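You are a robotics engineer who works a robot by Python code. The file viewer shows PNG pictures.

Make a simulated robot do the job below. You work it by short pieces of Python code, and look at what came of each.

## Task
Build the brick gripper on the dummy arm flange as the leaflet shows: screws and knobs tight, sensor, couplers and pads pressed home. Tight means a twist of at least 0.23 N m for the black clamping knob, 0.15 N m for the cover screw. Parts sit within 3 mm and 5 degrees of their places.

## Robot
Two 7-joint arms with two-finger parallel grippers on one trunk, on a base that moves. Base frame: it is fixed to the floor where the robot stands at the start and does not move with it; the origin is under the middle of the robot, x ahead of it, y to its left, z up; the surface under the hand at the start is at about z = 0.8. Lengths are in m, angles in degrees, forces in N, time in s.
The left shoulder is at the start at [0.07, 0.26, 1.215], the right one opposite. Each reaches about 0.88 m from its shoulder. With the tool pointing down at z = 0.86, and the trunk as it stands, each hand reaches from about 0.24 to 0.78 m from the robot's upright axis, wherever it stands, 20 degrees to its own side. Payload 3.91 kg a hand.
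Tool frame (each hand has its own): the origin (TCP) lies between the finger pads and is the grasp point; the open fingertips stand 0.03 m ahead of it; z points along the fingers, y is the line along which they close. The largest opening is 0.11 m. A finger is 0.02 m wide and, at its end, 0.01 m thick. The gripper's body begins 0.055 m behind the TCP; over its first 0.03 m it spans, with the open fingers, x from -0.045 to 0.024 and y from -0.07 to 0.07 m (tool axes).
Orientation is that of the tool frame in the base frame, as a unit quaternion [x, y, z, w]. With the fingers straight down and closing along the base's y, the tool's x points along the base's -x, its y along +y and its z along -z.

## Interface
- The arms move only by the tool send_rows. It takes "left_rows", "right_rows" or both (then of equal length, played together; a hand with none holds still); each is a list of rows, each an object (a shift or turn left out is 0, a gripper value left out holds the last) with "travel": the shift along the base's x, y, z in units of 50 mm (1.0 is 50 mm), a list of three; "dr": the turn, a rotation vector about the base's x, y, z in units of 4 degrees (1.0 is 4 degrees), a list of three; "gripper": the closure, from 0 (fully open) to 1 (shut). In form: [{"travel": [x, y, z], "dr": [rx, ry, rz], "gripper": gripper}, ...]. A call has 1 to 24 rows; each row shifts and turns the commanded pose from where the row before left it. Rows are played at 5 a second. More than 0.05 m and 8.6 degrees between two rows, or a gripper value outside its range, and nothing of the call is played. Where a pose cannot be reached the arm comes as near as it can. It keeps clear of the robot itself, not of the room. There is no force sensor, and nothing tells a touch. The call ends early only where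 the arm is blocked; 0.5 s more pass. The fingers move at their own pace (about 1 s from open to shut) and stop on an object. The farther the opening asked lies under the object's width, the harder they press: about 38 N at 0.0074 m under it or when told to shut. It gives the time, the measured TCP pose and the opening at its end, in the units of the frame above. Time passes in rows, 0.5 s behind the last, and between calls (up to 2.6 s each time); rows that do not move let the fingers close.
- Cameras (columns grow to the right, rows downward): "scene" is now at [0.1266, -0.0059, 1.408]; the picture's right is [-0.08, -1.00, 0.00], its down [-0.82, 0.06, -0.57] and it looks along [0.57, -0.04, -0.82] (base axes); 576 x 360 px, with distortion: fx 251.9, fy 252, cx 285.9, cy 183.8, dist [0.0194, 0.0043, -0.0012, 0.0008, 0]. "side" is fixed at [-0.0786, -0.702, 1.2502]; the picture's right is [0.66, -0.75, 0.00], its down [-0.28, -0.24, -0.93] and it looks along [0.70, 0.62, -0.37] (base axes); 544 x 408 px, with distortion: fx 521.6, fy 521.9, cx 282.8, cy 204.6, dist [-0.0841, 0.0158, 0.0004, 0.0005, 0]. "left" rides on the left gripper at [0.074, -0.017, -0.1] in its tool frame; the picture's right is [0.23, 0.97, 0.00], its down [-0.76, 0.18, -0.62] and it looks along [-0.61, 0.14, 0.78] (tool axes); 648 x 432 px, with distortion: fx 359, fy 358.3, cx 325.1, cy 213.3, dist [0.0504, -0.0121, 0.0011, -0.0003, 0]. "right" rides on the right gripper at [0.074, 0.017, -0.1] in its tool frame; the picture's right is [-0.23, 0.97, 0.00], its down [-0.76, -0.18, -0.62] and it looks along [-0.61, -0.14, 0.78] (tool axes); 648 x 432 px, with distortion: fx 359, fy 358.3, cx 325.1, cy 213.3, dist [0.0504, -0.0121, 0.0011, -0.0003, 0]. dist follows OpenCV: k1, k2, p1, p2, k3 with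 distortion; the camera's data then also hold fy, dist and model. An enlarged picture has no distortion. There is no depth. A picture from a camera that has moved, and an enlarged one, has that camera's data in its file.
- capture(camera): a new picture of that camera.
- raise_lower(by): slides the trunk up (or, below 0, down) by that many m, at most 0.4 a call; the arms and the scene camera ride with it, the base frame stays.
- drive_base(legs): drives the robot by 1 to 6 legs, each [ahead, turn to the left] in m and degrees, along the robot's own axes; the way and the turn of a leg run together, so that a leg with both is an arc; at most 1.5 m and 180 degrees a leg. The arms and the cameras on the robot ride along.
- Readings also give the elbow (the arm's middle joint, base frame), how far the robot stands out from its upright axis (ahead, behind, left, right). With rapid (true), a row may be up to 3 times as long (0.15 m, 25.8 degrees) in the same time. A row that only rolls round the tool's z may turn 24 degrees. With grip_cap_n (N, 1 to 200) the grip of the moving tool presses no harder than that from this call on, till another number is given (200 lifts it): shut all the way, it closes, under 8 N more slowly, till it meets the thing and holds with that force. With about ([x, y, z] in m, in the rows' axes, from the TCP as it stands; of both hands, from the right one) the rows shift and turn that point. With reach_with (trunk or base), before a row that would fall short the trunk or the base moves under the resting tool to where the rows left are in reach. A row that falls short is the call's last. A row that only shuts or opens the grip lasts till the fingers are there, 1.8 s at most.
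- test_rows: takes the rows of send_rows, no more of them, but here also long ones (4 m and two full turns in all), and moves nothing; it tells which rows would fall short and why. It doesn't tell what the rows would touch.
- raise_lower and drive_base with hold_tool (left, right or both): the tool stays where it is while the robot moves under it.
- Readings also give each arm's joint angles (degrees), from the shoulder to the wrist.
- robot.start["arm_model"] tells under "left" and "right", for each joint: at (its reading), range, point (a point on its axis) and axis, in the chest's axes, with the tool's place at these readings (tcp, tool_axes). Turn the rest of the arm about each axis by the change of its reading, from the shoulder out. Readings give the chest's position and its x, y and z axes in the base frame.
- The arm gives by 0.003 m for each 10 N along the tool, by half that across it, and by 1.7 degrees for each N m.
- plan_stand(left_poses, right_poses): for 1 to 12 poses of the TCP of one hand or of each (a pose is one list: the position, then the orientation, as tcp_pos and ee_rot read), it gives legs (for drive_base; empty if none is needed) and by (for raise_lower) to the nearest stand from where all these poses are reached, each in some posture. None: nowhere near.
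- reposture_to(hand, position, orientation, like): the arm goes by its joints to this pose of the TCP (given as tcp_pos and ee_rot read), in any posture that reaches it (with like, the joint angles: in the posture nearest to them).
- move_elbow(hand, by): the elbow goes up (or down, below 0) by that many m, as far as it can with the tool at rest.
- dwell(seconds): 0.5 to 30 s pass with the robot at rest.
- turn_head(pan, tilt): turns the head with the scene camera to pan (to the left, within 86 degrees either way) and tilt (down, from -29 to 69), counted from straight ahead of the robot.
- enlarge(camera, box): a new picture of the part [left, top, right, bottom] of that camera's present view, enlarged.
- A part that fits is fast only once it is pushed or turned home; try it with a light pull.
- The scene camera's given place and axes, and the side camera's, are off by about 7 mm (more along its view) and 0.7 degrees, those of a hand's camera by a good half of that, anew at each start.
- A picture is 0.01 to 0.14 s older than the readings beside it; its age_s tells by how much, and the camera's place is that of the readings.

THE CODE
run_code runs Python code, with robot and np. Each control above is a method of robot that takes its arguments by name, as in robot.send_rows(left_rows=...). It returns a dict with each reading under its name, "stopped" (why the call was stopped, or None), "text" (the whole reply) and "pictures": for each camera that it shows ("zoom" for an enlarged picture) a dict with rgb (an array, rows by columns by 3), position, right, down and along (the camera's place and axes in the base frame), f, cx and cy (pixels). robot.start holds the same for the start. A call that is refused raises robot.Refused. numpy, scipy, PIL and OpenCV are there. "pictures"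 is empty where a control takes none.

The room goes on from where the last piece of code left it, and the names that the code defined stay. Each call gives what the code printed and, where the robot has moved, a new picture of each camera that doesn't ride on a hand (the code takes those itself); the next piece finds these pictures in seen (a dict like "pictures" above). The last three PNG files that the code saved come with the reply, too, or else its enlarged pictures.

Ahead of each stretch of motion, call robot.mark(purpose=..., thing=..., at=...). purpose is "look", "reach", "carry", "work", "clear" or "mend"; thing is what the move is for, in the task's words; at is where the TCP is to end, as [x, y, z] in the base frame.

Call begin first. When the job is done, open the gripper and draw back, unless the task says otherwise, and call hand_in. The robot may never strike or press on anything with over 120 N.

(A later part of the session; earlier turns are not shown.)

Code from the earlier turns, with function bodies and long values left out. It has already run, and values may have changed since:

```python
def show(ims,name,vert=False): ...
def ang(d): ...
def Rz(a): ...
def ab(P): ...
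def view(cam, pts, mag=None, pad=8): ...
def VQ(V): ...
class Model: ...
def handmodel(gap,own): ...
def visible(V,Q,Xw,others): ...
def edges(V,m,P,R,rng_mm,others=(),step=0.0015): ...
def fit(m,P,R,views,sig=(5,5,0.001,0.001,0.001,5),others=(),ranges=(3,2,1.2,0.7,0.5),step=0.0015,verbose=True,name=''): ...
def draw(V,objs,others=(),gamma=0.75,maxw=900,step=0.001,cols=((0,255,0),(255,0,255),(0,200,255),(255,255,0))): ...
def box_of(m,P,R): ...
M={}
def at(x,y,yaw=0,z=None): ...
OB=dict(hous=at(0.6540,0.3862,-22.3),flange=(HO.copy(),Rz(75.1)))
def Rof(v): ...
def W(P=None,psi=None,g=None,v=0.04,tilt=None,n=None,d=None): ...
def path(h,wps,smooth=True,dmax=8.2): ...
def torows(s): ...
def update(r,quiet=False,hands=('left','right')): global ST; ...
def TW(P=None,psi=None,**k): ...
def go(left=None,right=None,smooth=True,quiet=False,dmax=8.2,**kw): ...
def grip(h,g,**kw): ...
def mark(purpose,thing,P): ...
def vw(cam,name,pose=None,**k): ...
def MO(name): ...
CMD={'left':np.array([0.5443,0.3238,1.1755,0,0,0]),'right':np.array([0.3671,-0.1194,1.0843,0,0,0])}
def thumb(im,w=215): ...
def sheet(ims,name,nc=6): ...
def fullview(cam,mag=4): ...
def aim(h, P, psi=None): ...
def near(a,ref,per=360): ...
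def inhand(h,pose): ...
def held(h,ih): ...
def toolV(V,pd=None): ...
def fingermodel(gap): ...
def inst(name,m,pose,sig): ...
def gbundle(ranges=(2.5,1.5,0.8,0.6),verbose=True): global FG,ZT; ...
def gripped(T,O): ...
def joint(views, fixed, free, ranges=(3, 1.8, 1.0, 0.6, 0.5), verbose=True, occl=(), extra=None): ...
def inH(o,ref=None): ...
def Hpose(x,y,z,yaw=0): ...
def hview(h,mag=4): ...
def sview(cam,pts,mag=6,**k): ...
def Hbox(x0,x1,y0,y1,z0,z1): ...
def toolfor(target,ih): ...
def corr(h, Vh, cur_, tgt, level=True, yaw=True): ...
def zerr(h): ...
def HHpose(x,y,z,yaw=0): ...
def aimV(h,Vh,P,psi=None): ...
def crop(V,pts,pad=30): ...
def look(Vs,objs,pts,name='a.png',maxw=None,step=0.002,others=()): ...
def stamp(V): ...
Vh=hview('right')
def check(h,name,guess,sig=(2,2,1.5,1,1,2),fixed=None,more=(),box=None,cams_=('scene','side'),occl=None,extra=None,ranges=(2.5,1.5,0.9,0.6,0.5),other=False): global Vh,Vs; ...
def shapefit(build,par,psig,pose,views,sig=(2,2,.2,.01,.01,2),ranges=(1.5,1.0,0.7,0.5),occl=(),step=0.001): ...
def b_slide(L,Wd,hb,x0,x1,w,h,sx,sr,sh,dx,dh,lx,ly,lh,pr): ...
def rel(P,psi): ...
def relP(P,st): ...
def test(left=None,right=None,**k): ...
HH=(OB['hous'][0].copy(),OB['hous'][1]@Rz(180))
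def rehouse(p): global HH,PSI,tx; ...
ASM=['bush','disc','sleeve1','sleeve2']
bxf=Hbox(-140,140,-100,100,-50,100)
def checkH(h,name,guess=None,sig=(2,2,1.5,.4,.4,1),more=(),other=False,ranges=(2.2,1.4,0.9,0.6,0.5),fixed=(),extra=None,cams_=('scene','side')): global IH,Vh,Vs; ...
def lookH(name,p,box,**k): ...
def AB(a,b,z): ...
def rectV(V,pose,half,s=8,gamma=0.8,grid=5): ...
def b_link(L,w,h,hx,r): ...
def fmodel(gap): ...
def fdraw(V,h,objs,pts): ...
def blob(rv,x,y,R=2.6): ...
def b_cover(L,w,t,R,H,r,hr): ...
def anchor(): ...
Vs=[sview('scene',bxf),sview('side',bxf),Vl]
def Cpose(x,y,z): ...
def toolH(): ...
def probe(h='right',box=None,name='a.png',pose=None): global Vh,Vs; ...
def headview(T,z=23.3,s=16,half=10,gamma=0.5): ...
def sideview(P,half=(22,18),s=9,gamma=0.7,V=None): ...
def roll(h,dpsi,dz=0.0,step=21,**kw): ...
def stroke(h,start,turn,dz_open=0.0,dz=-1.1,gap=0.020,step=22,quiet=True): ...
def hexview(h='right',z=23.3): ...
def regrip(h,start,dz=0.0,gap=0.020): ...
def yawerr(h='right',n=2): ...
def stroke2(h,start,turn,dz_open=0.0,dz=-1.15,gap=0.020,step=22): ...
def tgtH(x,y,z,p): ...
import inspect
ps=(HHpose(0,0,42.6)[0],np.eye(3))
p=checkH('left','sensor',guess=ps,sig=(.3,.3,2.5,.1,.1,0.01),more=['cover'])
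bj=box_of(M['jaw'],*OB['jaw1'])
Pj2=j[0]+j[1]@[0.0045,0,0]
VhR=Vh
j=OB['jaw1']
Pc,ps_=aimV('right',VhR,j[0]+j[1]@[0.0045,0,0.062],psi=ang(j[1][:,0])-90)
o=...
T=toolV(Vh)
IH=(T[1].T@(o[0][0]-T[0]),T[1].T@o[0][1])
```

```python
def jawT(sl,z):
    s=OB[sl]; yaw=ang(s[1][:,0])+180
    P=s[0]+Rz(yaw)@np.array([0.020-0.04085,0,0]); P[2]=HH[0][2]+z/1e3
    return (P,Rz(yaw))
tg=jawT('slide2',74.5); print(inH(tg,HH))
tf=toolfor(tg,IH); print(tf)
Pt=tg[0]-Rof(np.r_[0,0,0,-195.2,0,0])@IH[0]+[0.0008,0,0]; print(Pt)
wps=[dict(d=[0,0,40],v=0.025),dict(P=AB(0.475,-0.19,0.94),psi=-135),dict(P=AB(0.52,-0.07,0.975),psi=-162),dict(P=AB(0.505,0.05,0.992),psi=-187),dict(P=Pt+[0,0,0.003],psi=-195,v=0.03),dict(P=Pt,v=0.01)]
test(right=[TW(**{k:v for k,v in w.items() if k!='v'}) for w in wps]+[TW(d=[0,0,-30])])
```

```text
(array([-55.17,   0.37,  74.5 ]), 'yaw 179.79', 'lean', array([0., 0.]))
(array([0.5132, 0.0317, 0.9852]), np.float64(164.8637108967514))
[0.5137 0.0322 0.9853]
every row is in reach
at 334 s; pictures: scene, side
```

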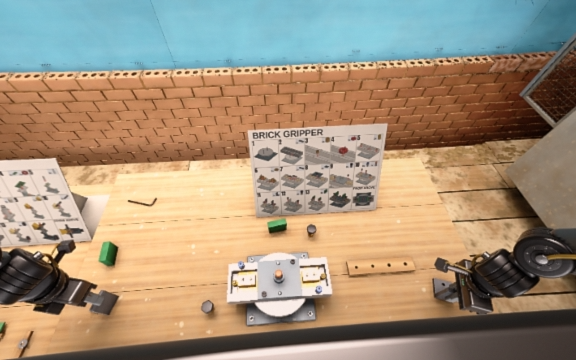

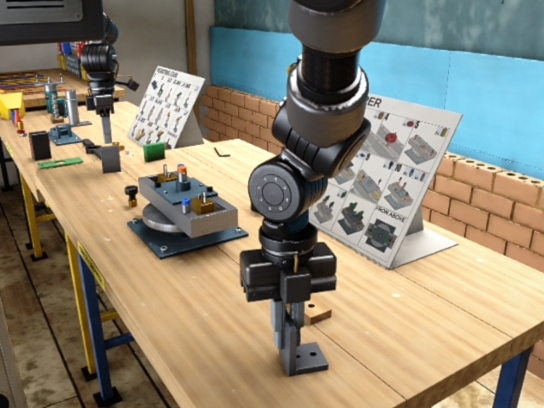

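```python
mark('carry','jaw',Pt)
go(right=[W(**w) for w in wps])
p=checkH('right','jaw1',sig=(2,2,1.5,1,1,1),more=['slide2']); anchor()
lookH('jaw1',p,Hbox(-125,-45,-30,30,40,150))
print(toolH())
```

```text
t=338.2 right cmd [   0.5137    0.0322    0.9853 -195.    ] read-cmd [ 0.7  0.9 -0.3] [ 0.2  -0.26 -0.29] cam-cmd [-1.5 -0.4 -0.3] [ 0.24 -0.07 -0.38] gap 9.4 q [84, 0, -117, 125, -70, -20, 34]
  right [ 0.3  1.  -0.3] true-cmd [-1.2  0.6 -0.6] [ 0.3  -0.28 -0.29] #0 45/55:0.12 #1 354/501:0.17 #2 338/355:0.04 #3 59/63:0.13
  scene [-0.   0.1  0.3]  #0 64/174:0.40 #1 120/317:0.32 #2 349/490:0.10 #3 4/27:0.53
  side [-0.1 -0.   0. ]  #0 103/151:0.13 #1 414/648:0.14 #2 427/504:0.09 #3 193/272:0.15
  free 0 [0.5129 0.0373 0.9232] +- [0.13 0.11 0.14]
   slide2 (array([-75.86,   0.2 ,   8.16]), 'yaw -0.82', 'lean', array([ 0., -0.]))
>> jaw1 in housing: (array([-54.87,   0.7 ,  73.27]), 'yaw 179.41', 'lean', array([-0.07,  0.53])) in hand: [-1.06 -4.1  61.44]
[-59.37  -0.12 134.76]
at 338 s; pictures: scene, side, a.png
```

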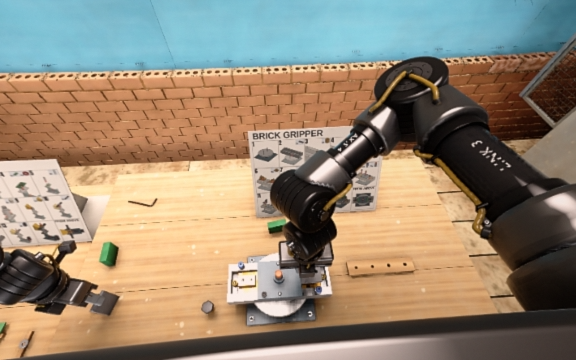

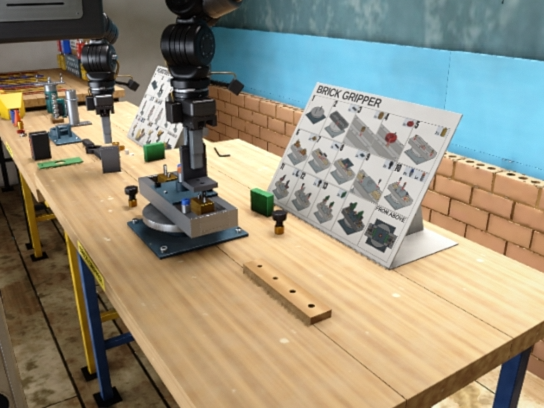

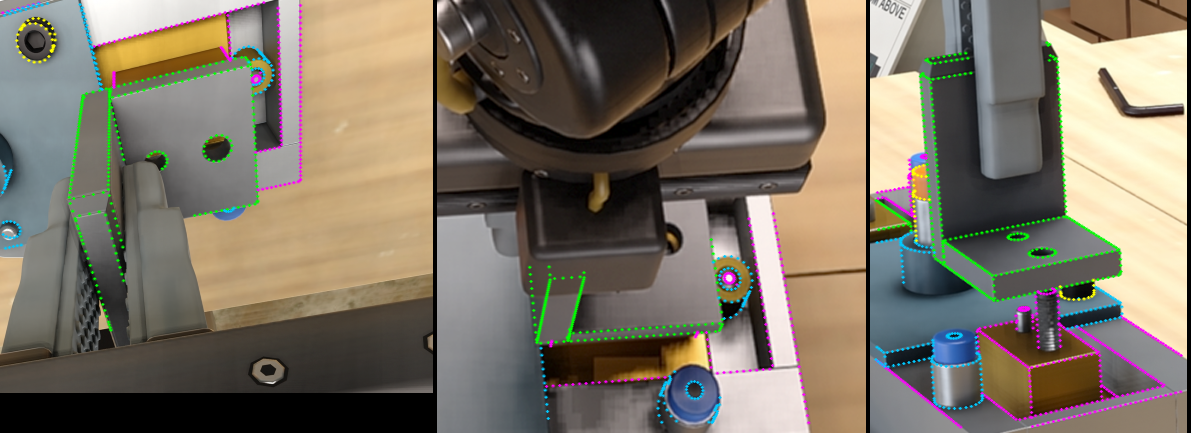

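```python
OB['slide2']=(OB['slide2'][0],HH[1]@Rz(-0.45))
k=corr('right',Vh,p,jawT('slide2',69.5))
print(k,CMD['right'])
mark('carry','jaw',k['P']+[0,0,-0.0235])
go(right=[W(**k,v=0.003),W(d=[0,0,-6],v=0.0025)])
p=checkH('right','jaw1',sig=(1,1,1,.5,.5,.7),more=['slide2']); anchor()
lookH('jaw1',p,Hbox(-125,-45,-30,30,40,140))
print(toolH())
```

```text
{'P': array([0.5149, 0.0318, 0.9814]), 'psi': np.float64(-194.85591764998549), 'tilt': array([0.0574, 0.5303])} [   0.5137    0.0322    0.9853 -195.        0.        0.    ]
t=339.6 right cmd [   0.5149    0.0318    0.9754 -194.8559] read-cmd [-0.7  0.6 -0.4] [ 0.23 -0.11 -0.32] cam-cmd [-3.3  0.1  0.1] [ 0.29 -0.16 -0.39] gap 9.4 q [83, 0, -118, 124, -70, -21, 32]
  right [2.  0.7 0.2] true-cmd [-1.4  0.8  0.3] [ 0.18 -0.26 -0.38] #0 46/57:0.11 #1 388/514:0.12 #2 317/350:0.06 #3 35/42:0.11
  scene [-0.1 -0.   1. ]  #0 65/174:0.39 #1 121/313:0.32 #2 351/486:0.11 #3 13/13:0.08
  side [-0.1 -0.1 -0. ]  #0 110/151:0.13 #1 477/651:0.17 #2 428/503:0.10 #3 144/219:0.19
  free 0 [0.5131 0.037  0.9138] +- [0.12 0.11 0.14]
   slide2 (array([-76.05,   0.48,   7.93]), 'yaw 1.04', 'lean', array([ 0., -0.]))
>> jaw1 in housing: (array([-55.09,   0.34,  63.83]), 'yaw 179.42', 'lean', array([0.03, 0.  ])) in hand: [-1.23 -3.99 61.93]
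[-59.27  -1.21 125.82]
at 340 s; pictures: scene, side, a.png
```

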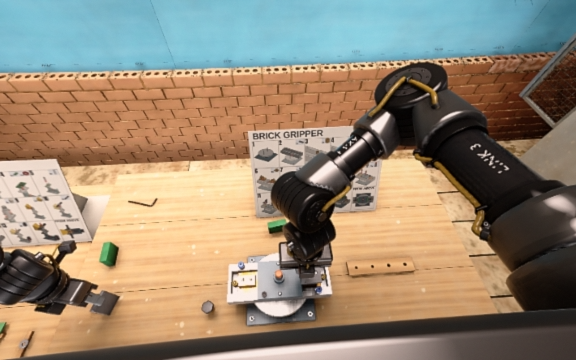

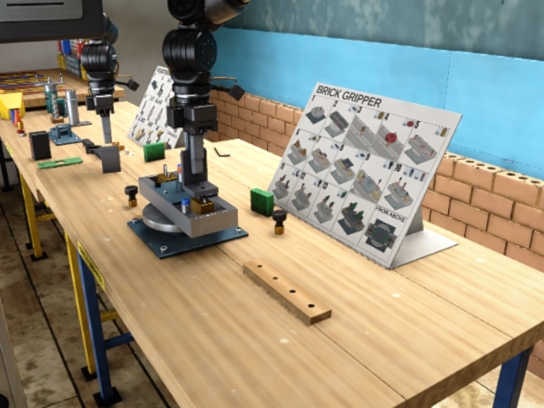

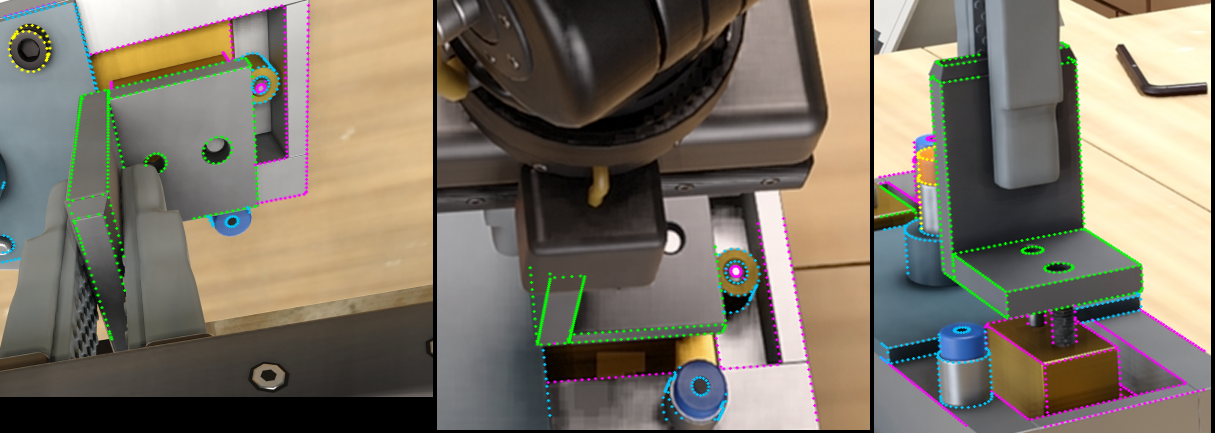

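```python
OB['slide2']=(HHpose(-76,0.25,8.1)[0],HH[1]@Rz(-0.3))
go(right=[W(d=[0,0,-12.3],v=0.003)])
p=checkH('right','jaw1',sig=(1,1,2,.5,.5,.7)); anchor()
lookH('jaw1',p,Hbox(-125,-45,-30,30,40,130))
print(toolH())
```

```text
t=341.4 right cmd [   0.5149    0.0318    0.9631 -194.8559] read-cmd [ 0.5 -0.3 -1.2] [ 0.23 -0.11 -0.32] cam-cmd [-2.6  0.8 -0.3] [ 0.29 -0.21 -0.43] gap 9.4 q [81, 1, -119, 122, -69, -22, 30]
  right [ 1.4 -0.1 -0.6] true-cmd [-1.2  0.7 -0.9] [ 0.25 -0.25 -0.39] #0 45/55:0.15 #1 359/504:0.13 #2 331/345:0.05
  scene [0.1 0.1 0.8]  #0 82/174:0.34 #1 171/309:0.26 #2 359/482:0.11
  side [-0.1 -0.1 -0. ]  #0 109/151:0.15 #1 407/627:0.13 #2 425/497:0.09
  free 0 [0.5134 0.037  0.9006] +- [0.13 0.11 0.14]
>> jaw1 in housing: (array([-54.95,   0.18,  50.68]), 'yaw 179.29', 'lean', array([-0.04, -0.  ])) in hand: [-1.11 -4.01 61.65]
[-59.23  -1.27 112.32]
at 341 s; pictures: scene, side, a.png
```

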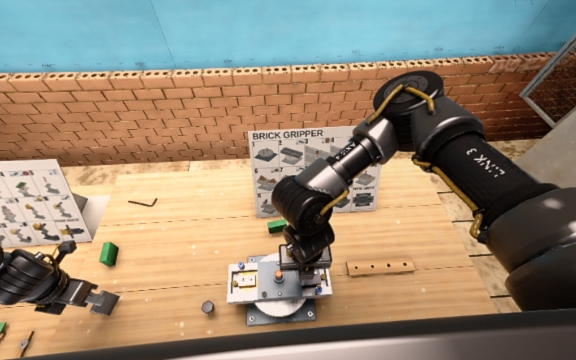

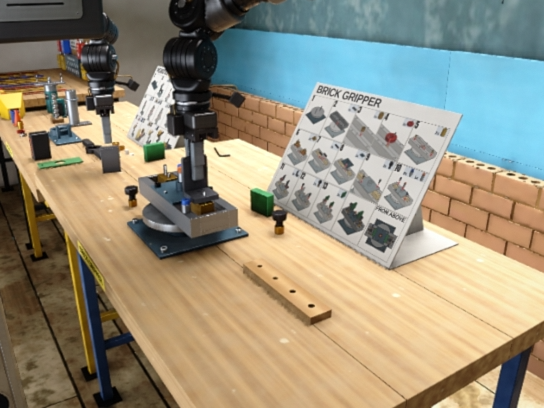

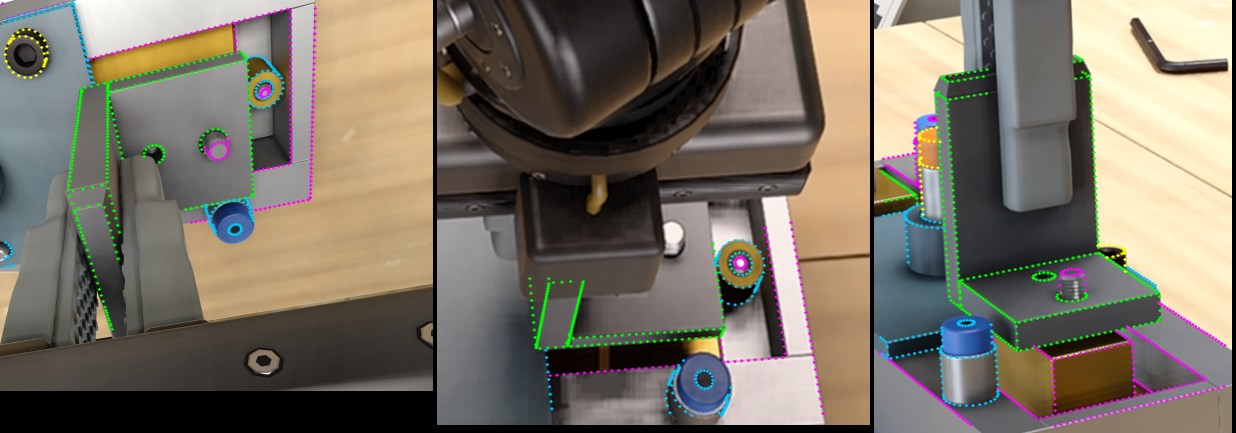

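```python
go(right=[W(d=[0,0,-6.6],v=0.0025)])
p=checkH('right','jaw1',sig=(1,1,2,.5,.5,.7)); anchor()
lookH('jaw1',p,Hbox(-125,-45,-30,30,40,130))
print(toolH())
```

```text
t=342.6 right cmd [   0.5149    0.0318    0.9565 -194.8559] read-cmd [1.6 0.5 1.5] [ 0.08 -0.32 -0.55] cam-cmd [-2.1  1.4  1.8] [ 0.03 -0.33 -0.48] gap 9.4 q [81, 1, -119, 121, -69, -22, 29]
  right [ 1.  -0.6 -0.6] true-cmd [-1.   0.8  1.2] [ 0.12 -0.37 -0.48] #0 45/54:0.14 #1 382/522:0.13 #2 331/342:0.05
  scene [0.  0.1 0.8]  #0 82/173:0.32 #1 163/305:0.26 #2 355/482:0.09
  side [-0.1  0.  -0. ]  #0 106/151:0.13 #1 412/604:0.19 #2 424/494:0.09
  free 0 [0.5137 0.0369 0.8961] +- [0.13 0.11 0.14]
>> jaw1 in housing: (array([-54.99,  -0.17,  46.17]), 'yaw 179.31', 'lean', array([0.29, 0.12])) in hand: [-1.08 -4.   61.68]
[-59.14  -1.43 107.86]
at 343 s; pictures: scene, side, a.png
```

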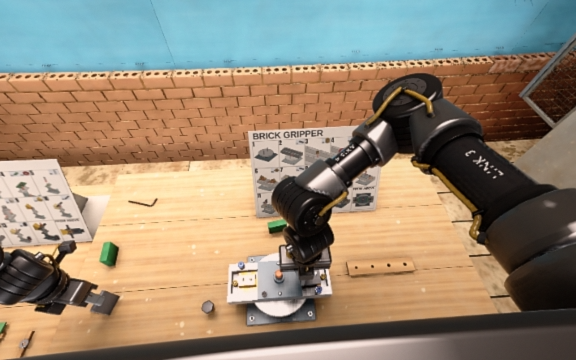

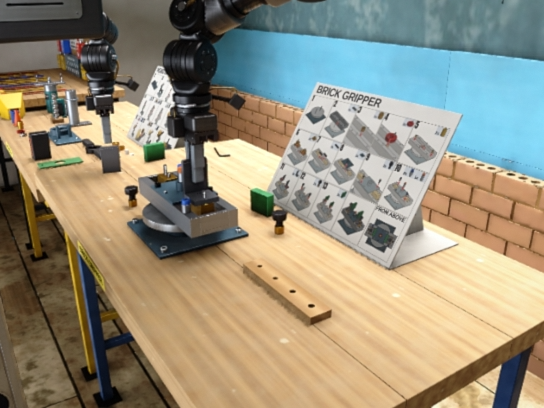

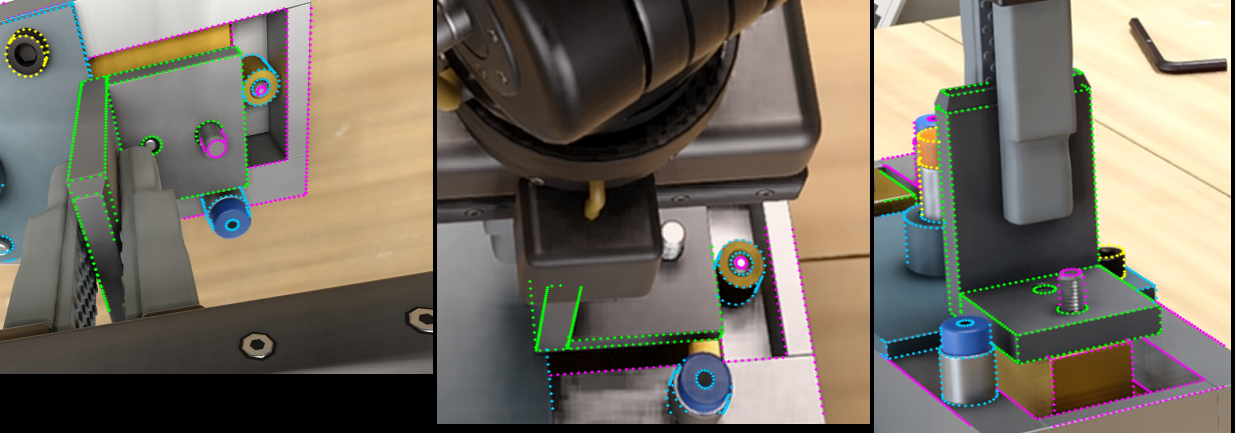

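```python
OB['jaw1']=p; ASM.append('jaw1')
bk1=box_of(M['knob'],*OB['knob1']); bk2=box_of(M['knob'],*OB['knob2'])
Vk=[sview('side',bk1),sview('scene',bk1),sview('side',bk2),sview('scene',bk2),sview('left',bk2),sview('right',bk1)]
ims=[]
for V,b,n in zip(Vk,[bk1,bk1,bk2,bk2,bk2,bk1],['knob1','knob1','knob2','knob2','knob2','knob1']):
    if V is None: print('none'); continue
    ims.append(draw(crop(V,b),[(M['knob'],OB[n])],(),maxw=260,step=0.003))
show(ims,'a.png')
print(vars(M['knob']).keys())
bj2=box_of(M['jaw'],*OB['jaw2'])
o=check('left','jaw',OB['jaw2'],sig=(4,4,.2,.01,.01,3),fixed=[MO('hous'),MO('flange')],box=np.vstack([bj2,bxf]),occl=[MO(n) for n in ASM])
look(Vs,[(M['jaw'],o[0])],bj2+0,name='b.png')
print(o[0][0],ang(o[0][1][:,0]), toolV(Vh)[0]-CMD['left'][:3])
```

```text
none
none
dict_keys(['box', 'cyl', 'seg', 'circ', 'sil'])
  left [ 0.2  0.1 -0.3] true-cmd [-1.7  1.8 -2.2] [-0.04  0.    0.2 ] #2 428/732:0.20
  scene [0.1 0.3 0.3]  #0 357/483:0.07 #1 66/173:0.37 #2 248/465:0.29
  side [-0.2  0.  -0.1]  #0 425/494:0.07 #1 104/151:0.13 #2 352/635:0.25
  free 0 [0.6332 0.5448 0.8001] +- [0.25 0.36 0.17]
  in housing: (array([466.51,  14.97, -49.81]), 'yaw -14.19', 'lean', array([-0., -0.]))
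  in hand: [  2.27   4.69 117.73]
[0.6332 0.5448 0.8001] 60.9122854682125 [-0.0017  0.0018 -0.0022]
at 343 s; pictures: a.png, b.png
```

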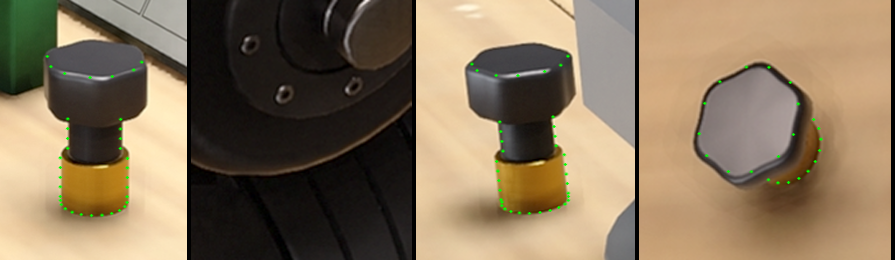

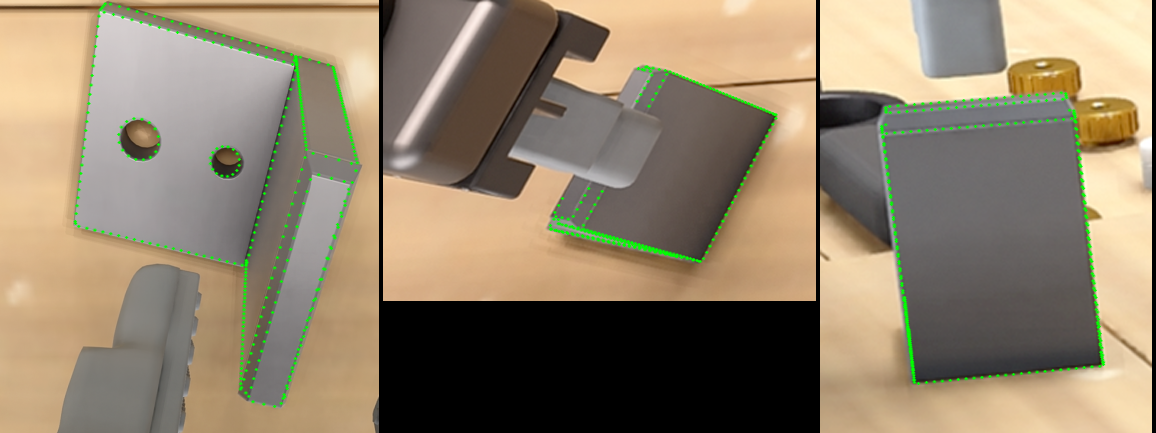

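```python
OB['jaw2']=o[0]; VhL=Vh
mk=M['knob']
print(mk.box,mk.cyl); 
for s in mk.seg: print([np.round(np.array(x)*1e3,1) if x is not None else None for x in s])
print(mk.circ, mk.sil)
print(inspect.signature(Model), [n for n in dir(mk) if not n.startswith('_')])
```

```text
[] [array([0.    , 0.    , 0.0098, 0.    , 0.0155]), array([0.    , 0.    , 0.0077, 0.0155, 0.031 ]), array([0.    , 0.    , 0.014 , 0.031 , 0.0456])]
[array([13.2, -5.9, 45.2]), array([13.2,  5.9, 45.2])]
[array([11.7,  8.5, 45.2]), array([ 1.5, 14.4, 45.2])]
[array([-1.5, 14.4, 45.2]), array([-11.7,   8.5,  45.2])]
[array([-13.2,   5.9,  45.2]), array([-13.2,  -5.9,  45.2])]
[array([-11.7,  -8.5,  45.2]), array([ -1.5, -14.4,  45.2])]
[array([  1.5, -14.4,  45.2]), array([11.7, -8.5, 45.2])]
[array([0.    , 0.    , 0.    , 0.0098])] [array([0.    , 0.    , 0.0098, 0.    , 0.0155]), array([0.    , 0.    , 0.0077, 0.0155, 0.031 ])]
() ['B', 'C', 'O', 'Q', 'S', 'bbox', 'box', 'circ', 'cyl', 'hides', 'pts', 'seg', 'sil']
at 343 s; pictures: none, as the robot has not moved
```

```python
K1=OB['knob1'][0]
wr=[dict(d=[0,0,53],v=0.025),dict(P=[0.57,-0.01,1.005],psi=-160,g=0.045),dict(P=[0.635,-0.052,0.945],psi=-100),dict(P=[K1[0],K1[1],0.89],psi=-70.1,v=0.02)]
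def tst(h,wps,more=()):
    test(**{h:[TW(**{k:v for k,v in w.items() if k not in('v','g')}) for w in list(wps)+list(more)]})
tst('right',wr,[dict(d=[0,0,-30])])
j=OB['jaw2']
Pc,ps_=aimV('left',VhL,j[0]+j[1]@[0.0045,0,0.062],psi=ang(j[1][:,0])+90-360)
print(Pc,ps_)
Pt2=HHpose(59.3,0,136)[0]
wl=[dict(d=[0,0,40],v=0.025),dict(P=[0.61,0.43,0.95],psi=-204),dict(P=[0.57,0.27,0.995],psi=-197),dict(P=Pt2+[0,0,0.004],psi=-195,v=0.03),dict(P=Pt2,v=0.01)]
tst('left',[dict(P=Pc,psi=ps_)]+wl,[dict(d=[0,0,-30])])
```

```text
every row is in reach
[0.6371 0.547  0.8643] -209.28390737752144
left hand would fall short: row 6, 7 (row 6: the arm would meet the other arm; short by 0.004 m and 0.0 degrees; the last pose is in reach with the trunk moved by -0.05 m; with reach_with the robot looks for a place from which the rows are in reach)
at 343 s; pictures: scene, side
```

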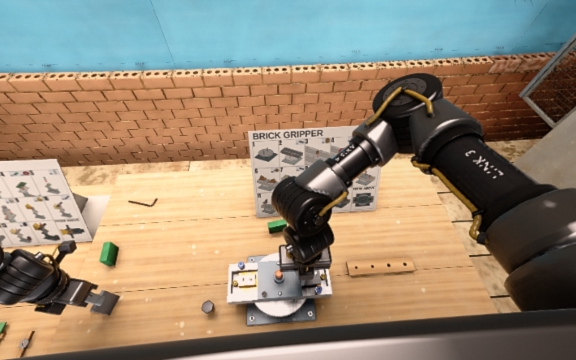

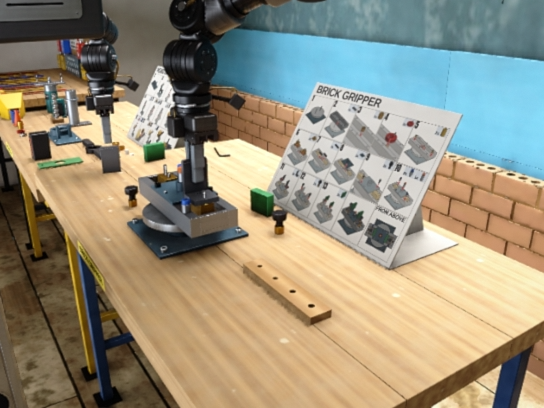

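```python
mark('clear','jaw',CMD['right'][:3]+[0,0,0.054])
go(right=[W(d=[0,0,1.2],n=1),W(g=0.024,n=1)],smooth=False,quiet=True)
mark('reach','black clamping knob',[K1[0],K1[1],0.89])
wr[1]['tilt']=[0,0]
go(right=[W(**w) for w in wr])
mark('reach','jaw',Pc)
go(left=[W(P=Pc,psi=ps_,v=0.018,g=0.024)])
grip('left',0.0)
o=check('left','jaw',OB['jaw2'],sig=(2,2,.5,.7,.7,2),fixed=[MO('hous'),MO('flange')],box=np.vstack([bj2,bxf]),occl=[MO(n) for n in ASM])
look(Vs,[(M['jaw'],o[0])],bj2+0)
T=toolV(Vh); IH=(T[1].T@(o[0][0]-T[0]),T[1].T@o[0][1]); print(IH)
tg=jawT('slide1',74.5); print(inH(tg,HH)); tf=toolfor(tg,IH); print(tf)
Pt2=tf[0]+[0.0008,0.0005,0.0007]
wl=[dict(d=[0,0,40],v=0.025),dict(P=[0.61,0.43,0.95],psi=-204),dict(P=[0.57,0.27,0.995],psi=-197),dict(P=Pt2+[0,0,0.004],psi=near(tf[1],-195),v=0.03),dict(P=Pt2,v=0.01)]
tst('left',wl,[dict(d=[0,0,-30])])
```

```text
t=348.0 right cmd [  0.6496  -0.0587   0.89   -70.1   ] read-cmd [ 0.   0.2 -1.3] [-0.28  0.2  -0.36] cam-cmd [-1.8  0.2  0.6] [-0.27  0.14 -0.3 ] gap 44.8 q [80, 10, -126, 91, -53, -10, -133]
t=350.0 left cmd [   0.6371    0.547     0.8643 -209.2839] read-cmd [-0.4 -0.5 -1.2] [-0.14 -0.08  0.21] cam-cmd [-1.6  0.4 -0.5] [-0.04  0.01  0.38] gap 23.7 q [67, 69, -123, 109, -38, -23, -74]
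t=350.8 left cmd [   0.6371    0.547     0.8643 -209.2839] read-cmd [-0.1 -0.4 -1.4] [-0.14 -0.08  0.21] cam-cmd [-1.4  0.6 -0.7] [-0.06  0.01  0.37] gap 9.5 q [67, 69, -123, 109, -38, -23, -74]
  left [ 0.2  0.2 -1.3] true-cmd [-1.3  0.7 -2. ] [-0.1  -0.03  0.27] #2 381/528:0.15
  scene [0.  0.2 0.5]  #0 402/542:0.07 #1 68/240:0.45 #2 135/198:0.19
  side [-0.2  0.1 -0.1]  #0 424/494:0.07 #1 103/151:0.13 #2 347/570:0.21
  free 0 [0.633  0.5445 0.8003] +- [0.26 0.38 0.28]
  in housing: (array([466.17,  15.14, -49.61]), 'yaw -14.14', 'lean', array([-0.35, -0.02]))
  in hand: [-1.06  4.07 62.04]
(array([-0.0011,  0.0041,  0.062 ]), array([[ 0.0005, -1.    ,  0.0031],
       [-1.    , -0.0005,  0.0071],
       [-0.0071, -0.0031, -1.    ]]))
(array([54.52,  0.18, 74.5 ]), 'yaw -0.09', 'lean', array([0., 0.]))
(array([0.5436, 0.147 , 0.9864]), np.float64(165.03776836914906))
every row is in reach
at 351 s; pictures: scene, side, a.png
```

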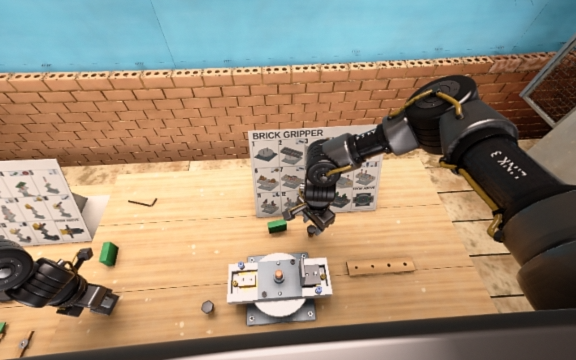

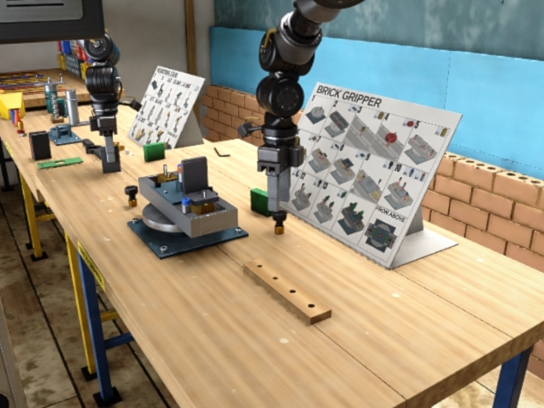

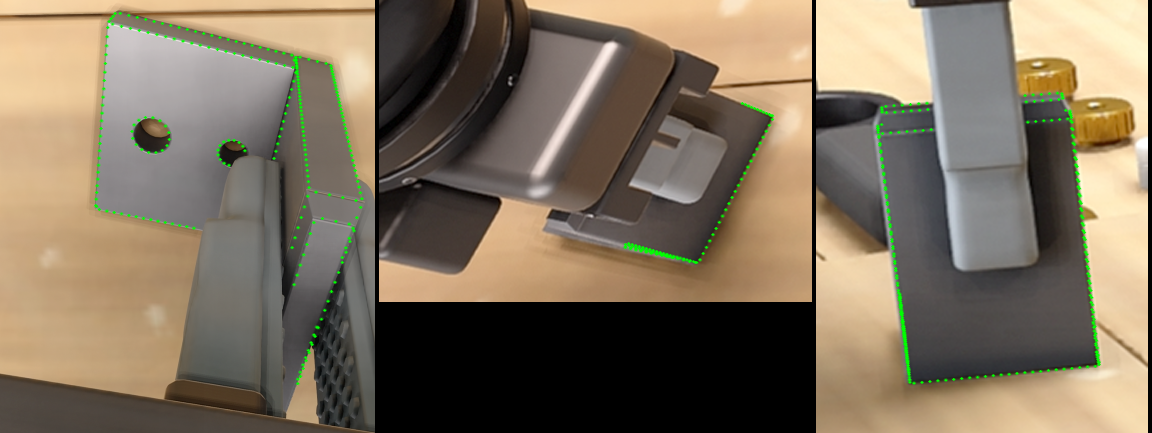

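```python
mark('carry','jaw',Pt2)
go(left=[W(**w) for w in wl])
p=checkH('left','jaw2',sig=(2,2,1.5,1,1,1),more=['slide1','jaw1']); anchor()
lookH('jaw2',p,Hbox(45,125,-30,30,40,150))
print(toolH())
```

```text
t=354.9 left cmd [   0.5444    0.1475    0.9871 -194.9622] read-cmd [ 0.6  1.5 -0.3] [-0.11  0.01 -0.21] cam-cmd [0.2 1.9 0.6] [-0.1  -0.02 -0.06] gap 9.5 q [85, -1, -117, 125, -70, -19, 34]
  left [-1.6 -1.  -1.1] true-cmd [-1.4  0.9 -0.6] [-0.27 -0.05 -0.15] #0 43/52:0.11 #1 343/479:0.19 #2 206/228:0.04 #3 65/67:0.11 #4 339/464:0.11
  scene [ 0.  -0.3 -0.3]  #0 68/187:0.40 #1 117/336:0.36 #2 334/468:0.09 #3 11/27:0.38 #4 223/729:0.39
  side [-0.1 -0.2 -0. ]  #0 97/151:0.22 #1 302/442:0.12 #2 445/492:0.11 #3 156/226:0.21 #4 479/692:0.20
  free 0 [0.541  0.1445 0.9243] +- [0.12 0.11 0.14]
   slide1 (array([75.46, -0.09,  8.24]), 'yaw -179.65', 'lean', array([-0.01,  0.  ]))
   jaw1 (array([-54.61,  -0.24,  46.26]), 'yaw 179.49', 'lean', array([0.27, 0.12]))
>> jaw2 in housing: (array([56.88,  1.12, 74.28]), 'yaw 0.03', 'lean', array([-0.18,  0.08])) in hand: [-1.05  4.01 62.29]
[ 61.17   0.19 136.64]
at 355 s; pictures: scene, side, a.png
```

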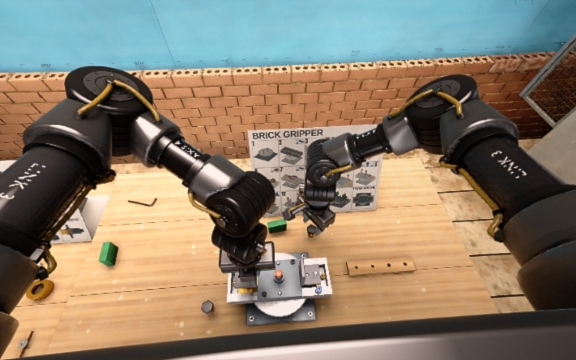

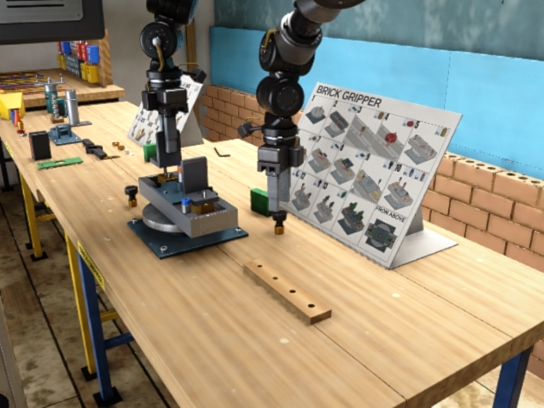

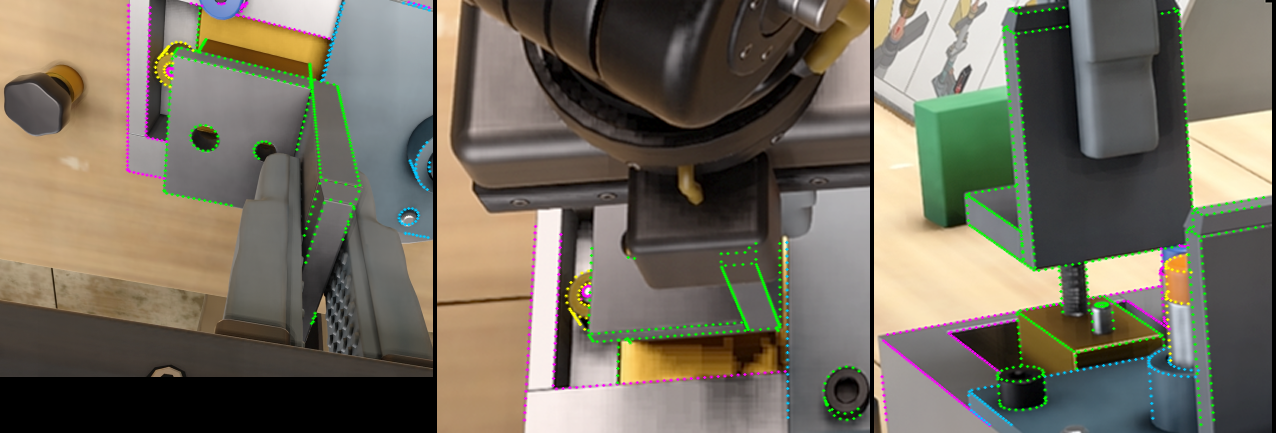

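```python
OB['slide1']=(HHpose(75.4,0.05,8.2)[0],HH[1]@Rz(180.1))
k=corr('left',Vh,p,jawT('slide1',69.7),level=False)
print(k,CMD['left'])
mark('carry','jaw',k['P']+[0,0,-0.0235])
go(left=[W(**k,v=0.003),W(d=[0,0,-4.5],v=0.002)])
p=checkH('left','jaw2',sig=(1,1,1,.5,.5,.7),fixed=['jaw1']); anchor()
lookH('jaw2',p,Hbox(45,125,-30,30,40,140))
print(toolH())
```

```text
{'P': array([0.5448, 0.1449, 0.9824]), 'psi': np.float64(-194.8934412277208), 'tilt': array([0., 0.])} [   0.5444    0.1475    0.9871 -194.9622    0.        0.    ]
t=356.5 left cmd [   0.5448    0.1449    0.9779 -194.8934] read-cmd [ 1.4  1.  -1.7] [ 0.    0.   -0.17] cam-cmd [ 2.5  1.4 -1. ] [ 0.21 -0.07 -0.13] gap 9.5 q [84, -1, -118, 123, -70, -20, 32]
  left [-3.1 -1.1 -0.5] true-cmd [-0.6  0.3 -1.5] [-0.1  -0.07 -0.16] #0 36/41:0.11 #1 307/431:0.16 #2 311/462:0.17 #3 229/258:0.03
  scene [-0.  -0.4  0.7]  #0 54/177:0.40 #1 237/728:0.40 #2 124/352:0.36 #3 364/474:0.09
  side [-0.1 -0.1 -0.1]  #0 94/151:0.24 #1 507/696:0.18 #2 313/442:0.14 #3 464/494:0.12
  free 0 [0.5422 0.1417 0.914 ] +- [0.12 0.1  0.13]
>> jaw2 in housing: (array([54.55, -0.8 , 64.07]), 'yaw -0.01', 'lean', array([-0.44,  0.03])) in hand: [-1.13  3.84 62.42]
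[ 58.49  -1.83 126.53]
at 357 s; pictures: scene, side, a.png
```

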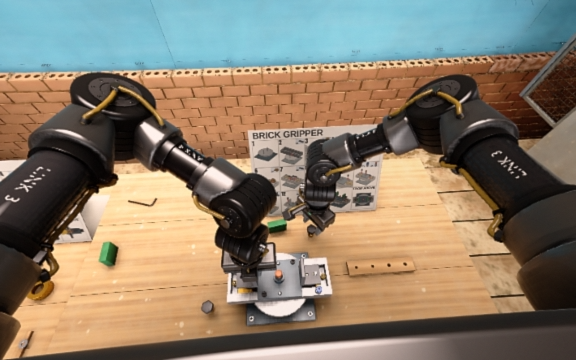

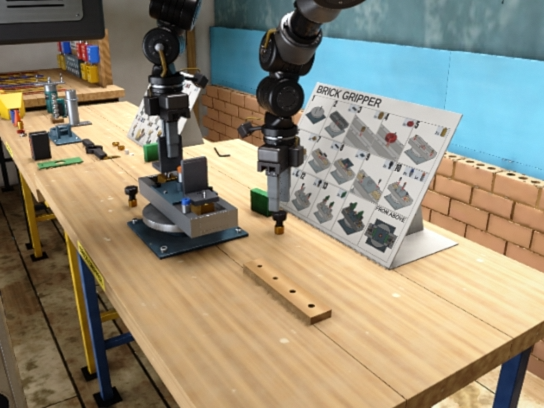

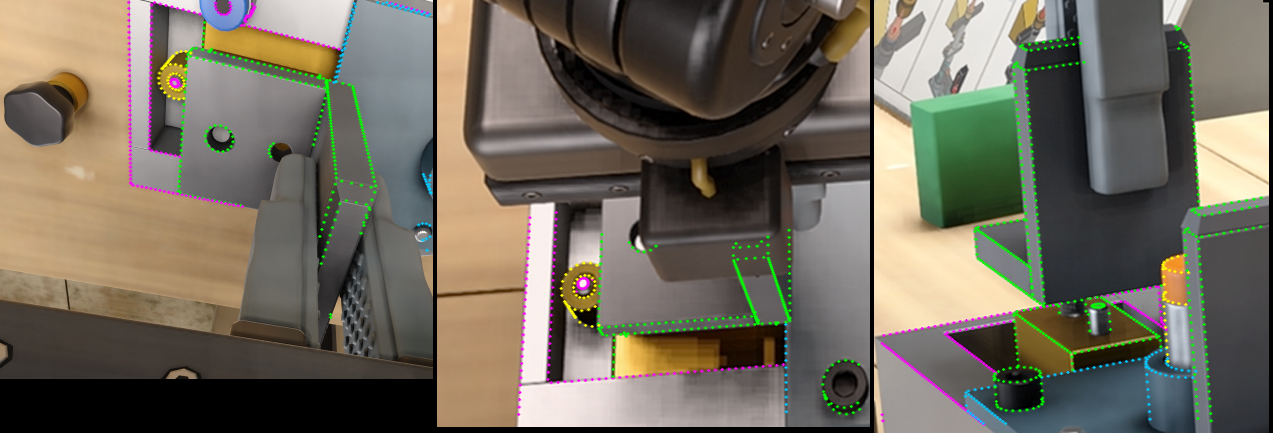

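```python
k=corr('left',Vh,p,tgtH(54.55,0.0,57,p),level=False,yaw=False)
go(left=[W(**k,v=0.003),W(d=[0,0,-5.5],v=0.0025)])
p=checkH('left','jaw2',sig=(1,1,2,.5,.5,.7),fixed=['jaw1']); anchor()
lookH('jaw2',p,Hbox(45,125,-30,30,40,130))
print(toolH())
```

```text
t=358.2 left cmd [   0.544     0.1451    0.9653 -194.8934] read-cmd [ 1.1  0.4 -2.1] [-0.01 -0.11 -0.28] cam-cmd [1.9 1.6 0.1] [ 0.13 -0.15 -0.2 ] gap 9.5 q [82, -1, -119, 122, -69, -21, 30]
  left [-2.9 -1.5 -1.4] true-cmd [-1.   0.  -1.3] [-0.05 -0.15 -0.25] #0 38/45:0.12 #1 232/327:0.12 #2 307/461:0.17 #3 224/249:0.04
  scene [-0.2 -0.4  0.9]  #0 59/178:0.39 #1 249/728:0.42 #2 138/341:0.31 #3 361/469:0.08
  side [-0.  -0.2 -0. ]  #0 91/151:0.26 #1 500/696:0.19 #2 280/428:0.17 #3 420/461:0.11
  free 0 [0.5411 0.1418 0.9013] +- [0.12 0.1  0.14]
>> jaw2 in housing: (array([54.32,  0.31, 51.33]), 'yaw -0.05', 'lean', array([-0.44,  0.12])) in hand: [-1.2   3.78 62.68]
[ 58.11  -0.74 114.08]
at 358 s; pictures: scene, side, a.png
```

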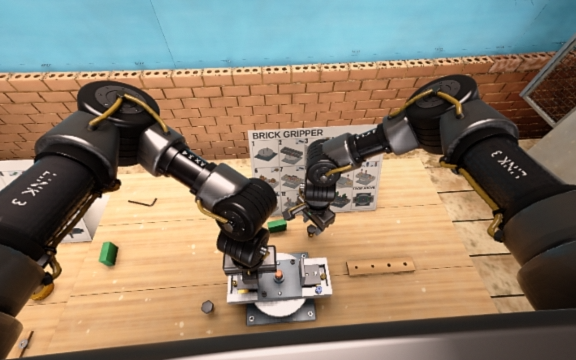

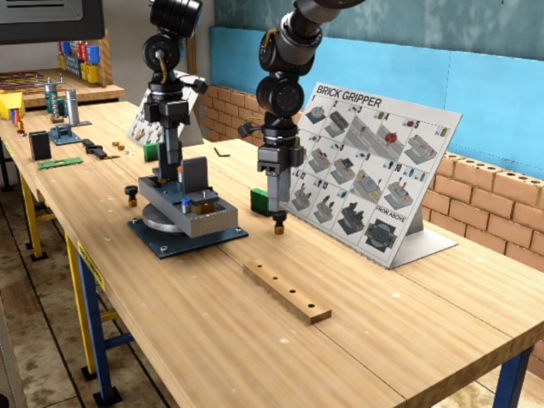

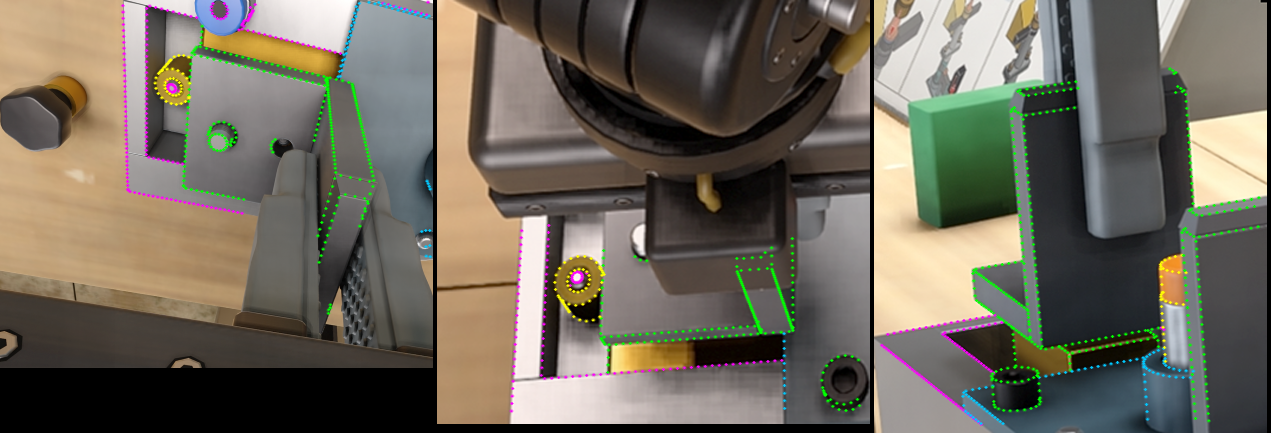

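```python
go(left=[W(d=[0,0,-7.2],v=0.0025)])
p=checkH('left','jaw2',sig=(1,1,2,.5,.5,.7),fixed=['jaw1']); anchor()
lookH('jaw2',p,Hbox(45,125,-30,30,40,130))
print(toolH()); pj2=p
o2=check('left','knob',OB['knob2'],sig=(3,3,.2,.01,.01,8),fixed=[MO('hous'),MO('flange'),MO('jaw1')],box=np.vstack([bk2,bxf]),occl=[MO(n) for n in ASM if n!='jaw1']+[(M['jaw'],pj2)])
look(Vs,[(M['knob'],o2[0])],bk2+0,name='b.png',step=0.001); print(o2[0][0],ang(o2[0][1][:,0]))
o1=check('right','knob',OB['knob1'],sig=(3,3,.2,.01,.01,8),fixed=[MO('hous'),MO('flange'),MO('jaw1')],box=np.vstack([bk1,bxf]),occl=[MO(n) for n in ASM if n!='jaw1']+[(M['jaw'],pj2)])
look(Vs,[(M['knob'],o1[0])],bk1+0,name='c.png',step=0.001); print(o1[0][0],ang(o1[0][1][:,0])); VhR=Vh
```

```text
t=359.4 left cmd [   0.544     0.1451    0.9581 -194.8934] read-cmd [0.6 0.1 0.7] [-0.01 -0.11 -0.28] cam-cmd [0.1 1.4 1.2] [ 0.11 -0.14 -0.06] gap 9.5 q [81, -1, -119, 121, -69, -22, 30]
  left [-1.1 -1.4 -0.6] true-cmd [-1.  -0.   0.6] [-0.05 -0.14 -0.19] #0 41/48:0.13 #1 197/270:0.14 #2 331/475:0.19 #3 224/247:0.06
  scene [ 0.  -0.4  0.7]  #0 60/174:0.39 #1 224/728:0.42 #2 140/316:0.28 #3 361/465:0.09
  side [-0.  -0.2 -0. ]  #0 89/151:0.25 #1 499/696:0.19 #2 277/425:0.15 #3 415/457:0.12
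  free 0 [0.541  0.1417 0.896 ] +- [0.12 0.1  0.13]
>> jaw2 in housing: (array([54.25,  0.29, 46.07]), 'yaw -0.00', 'lean', array([-0.52,  0.12])) in hand: [-1.2   3.79 62.7 ]
[ 58.05  -0.76 108.85]
  left [-1.  -1.6 -0.6] true-cmd [-1.  -0.2  0.6] [ 0.05 -0.1  -0.22] #0 217/247:0.05 #1 37/48:0.14 #2 197/270:0.14 #3 75/88:0.10
  scene [ 0.  -0.2  0.5]  #0 359/466:0.07 #1 53/174:0.38 #2 246/728:0.41 #3 31/54:0.20
  side [-0.1 -0.1 -0. ]  #0 429/457:0.13 #1 89/151:0.25 #2 475/696:0.19 #3 84/107:0.10
  free 0 [0.532  0.2902 0.8001] +- [0.09 0.13 0.13]
  in housing: (array([195.39,  47.18, -49.76]), 'yaw -67.78', 'lean', array([0., 0.]))
  in hand: [ -48.83 -137.1   158.71]
[0.532  0.2902 0.8001] 7.34046385633085
  right [ 1.3 -1.2 -0.8] true-cmd [-0.6 -1.3  0.3] [-0.25  0.15 -0.32] #0 27/27:0.01 #3 51/70:0.11
  scene [ 0.3 -0.4  0.2]  #0 349/466:0.08 #1 52/174:0.43 #2 252/728:0.38 #3 34/39:0.08
  side [-0.1 -0.3 -0. ]  #0 414/457:0.13 #1 102/151:0.20 #2 499/696:0.20 #3 89/104:0.06
  free 0 [ 0.6492 -0.0596  0.8003] +- [0.15 0.13 0.13]
  in housing: (array([-112.57, -155.91,  -49.56]), 'yaw -59.02', 'lean', array([-0.,  0.]))
  in hand: [ 0.58  0.66 89.93]
[ 0.6492 -0.0596  0.8003] 16.099811710893416
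at 359 s; pictures: scene, side, a.png, b.png, c.png
```

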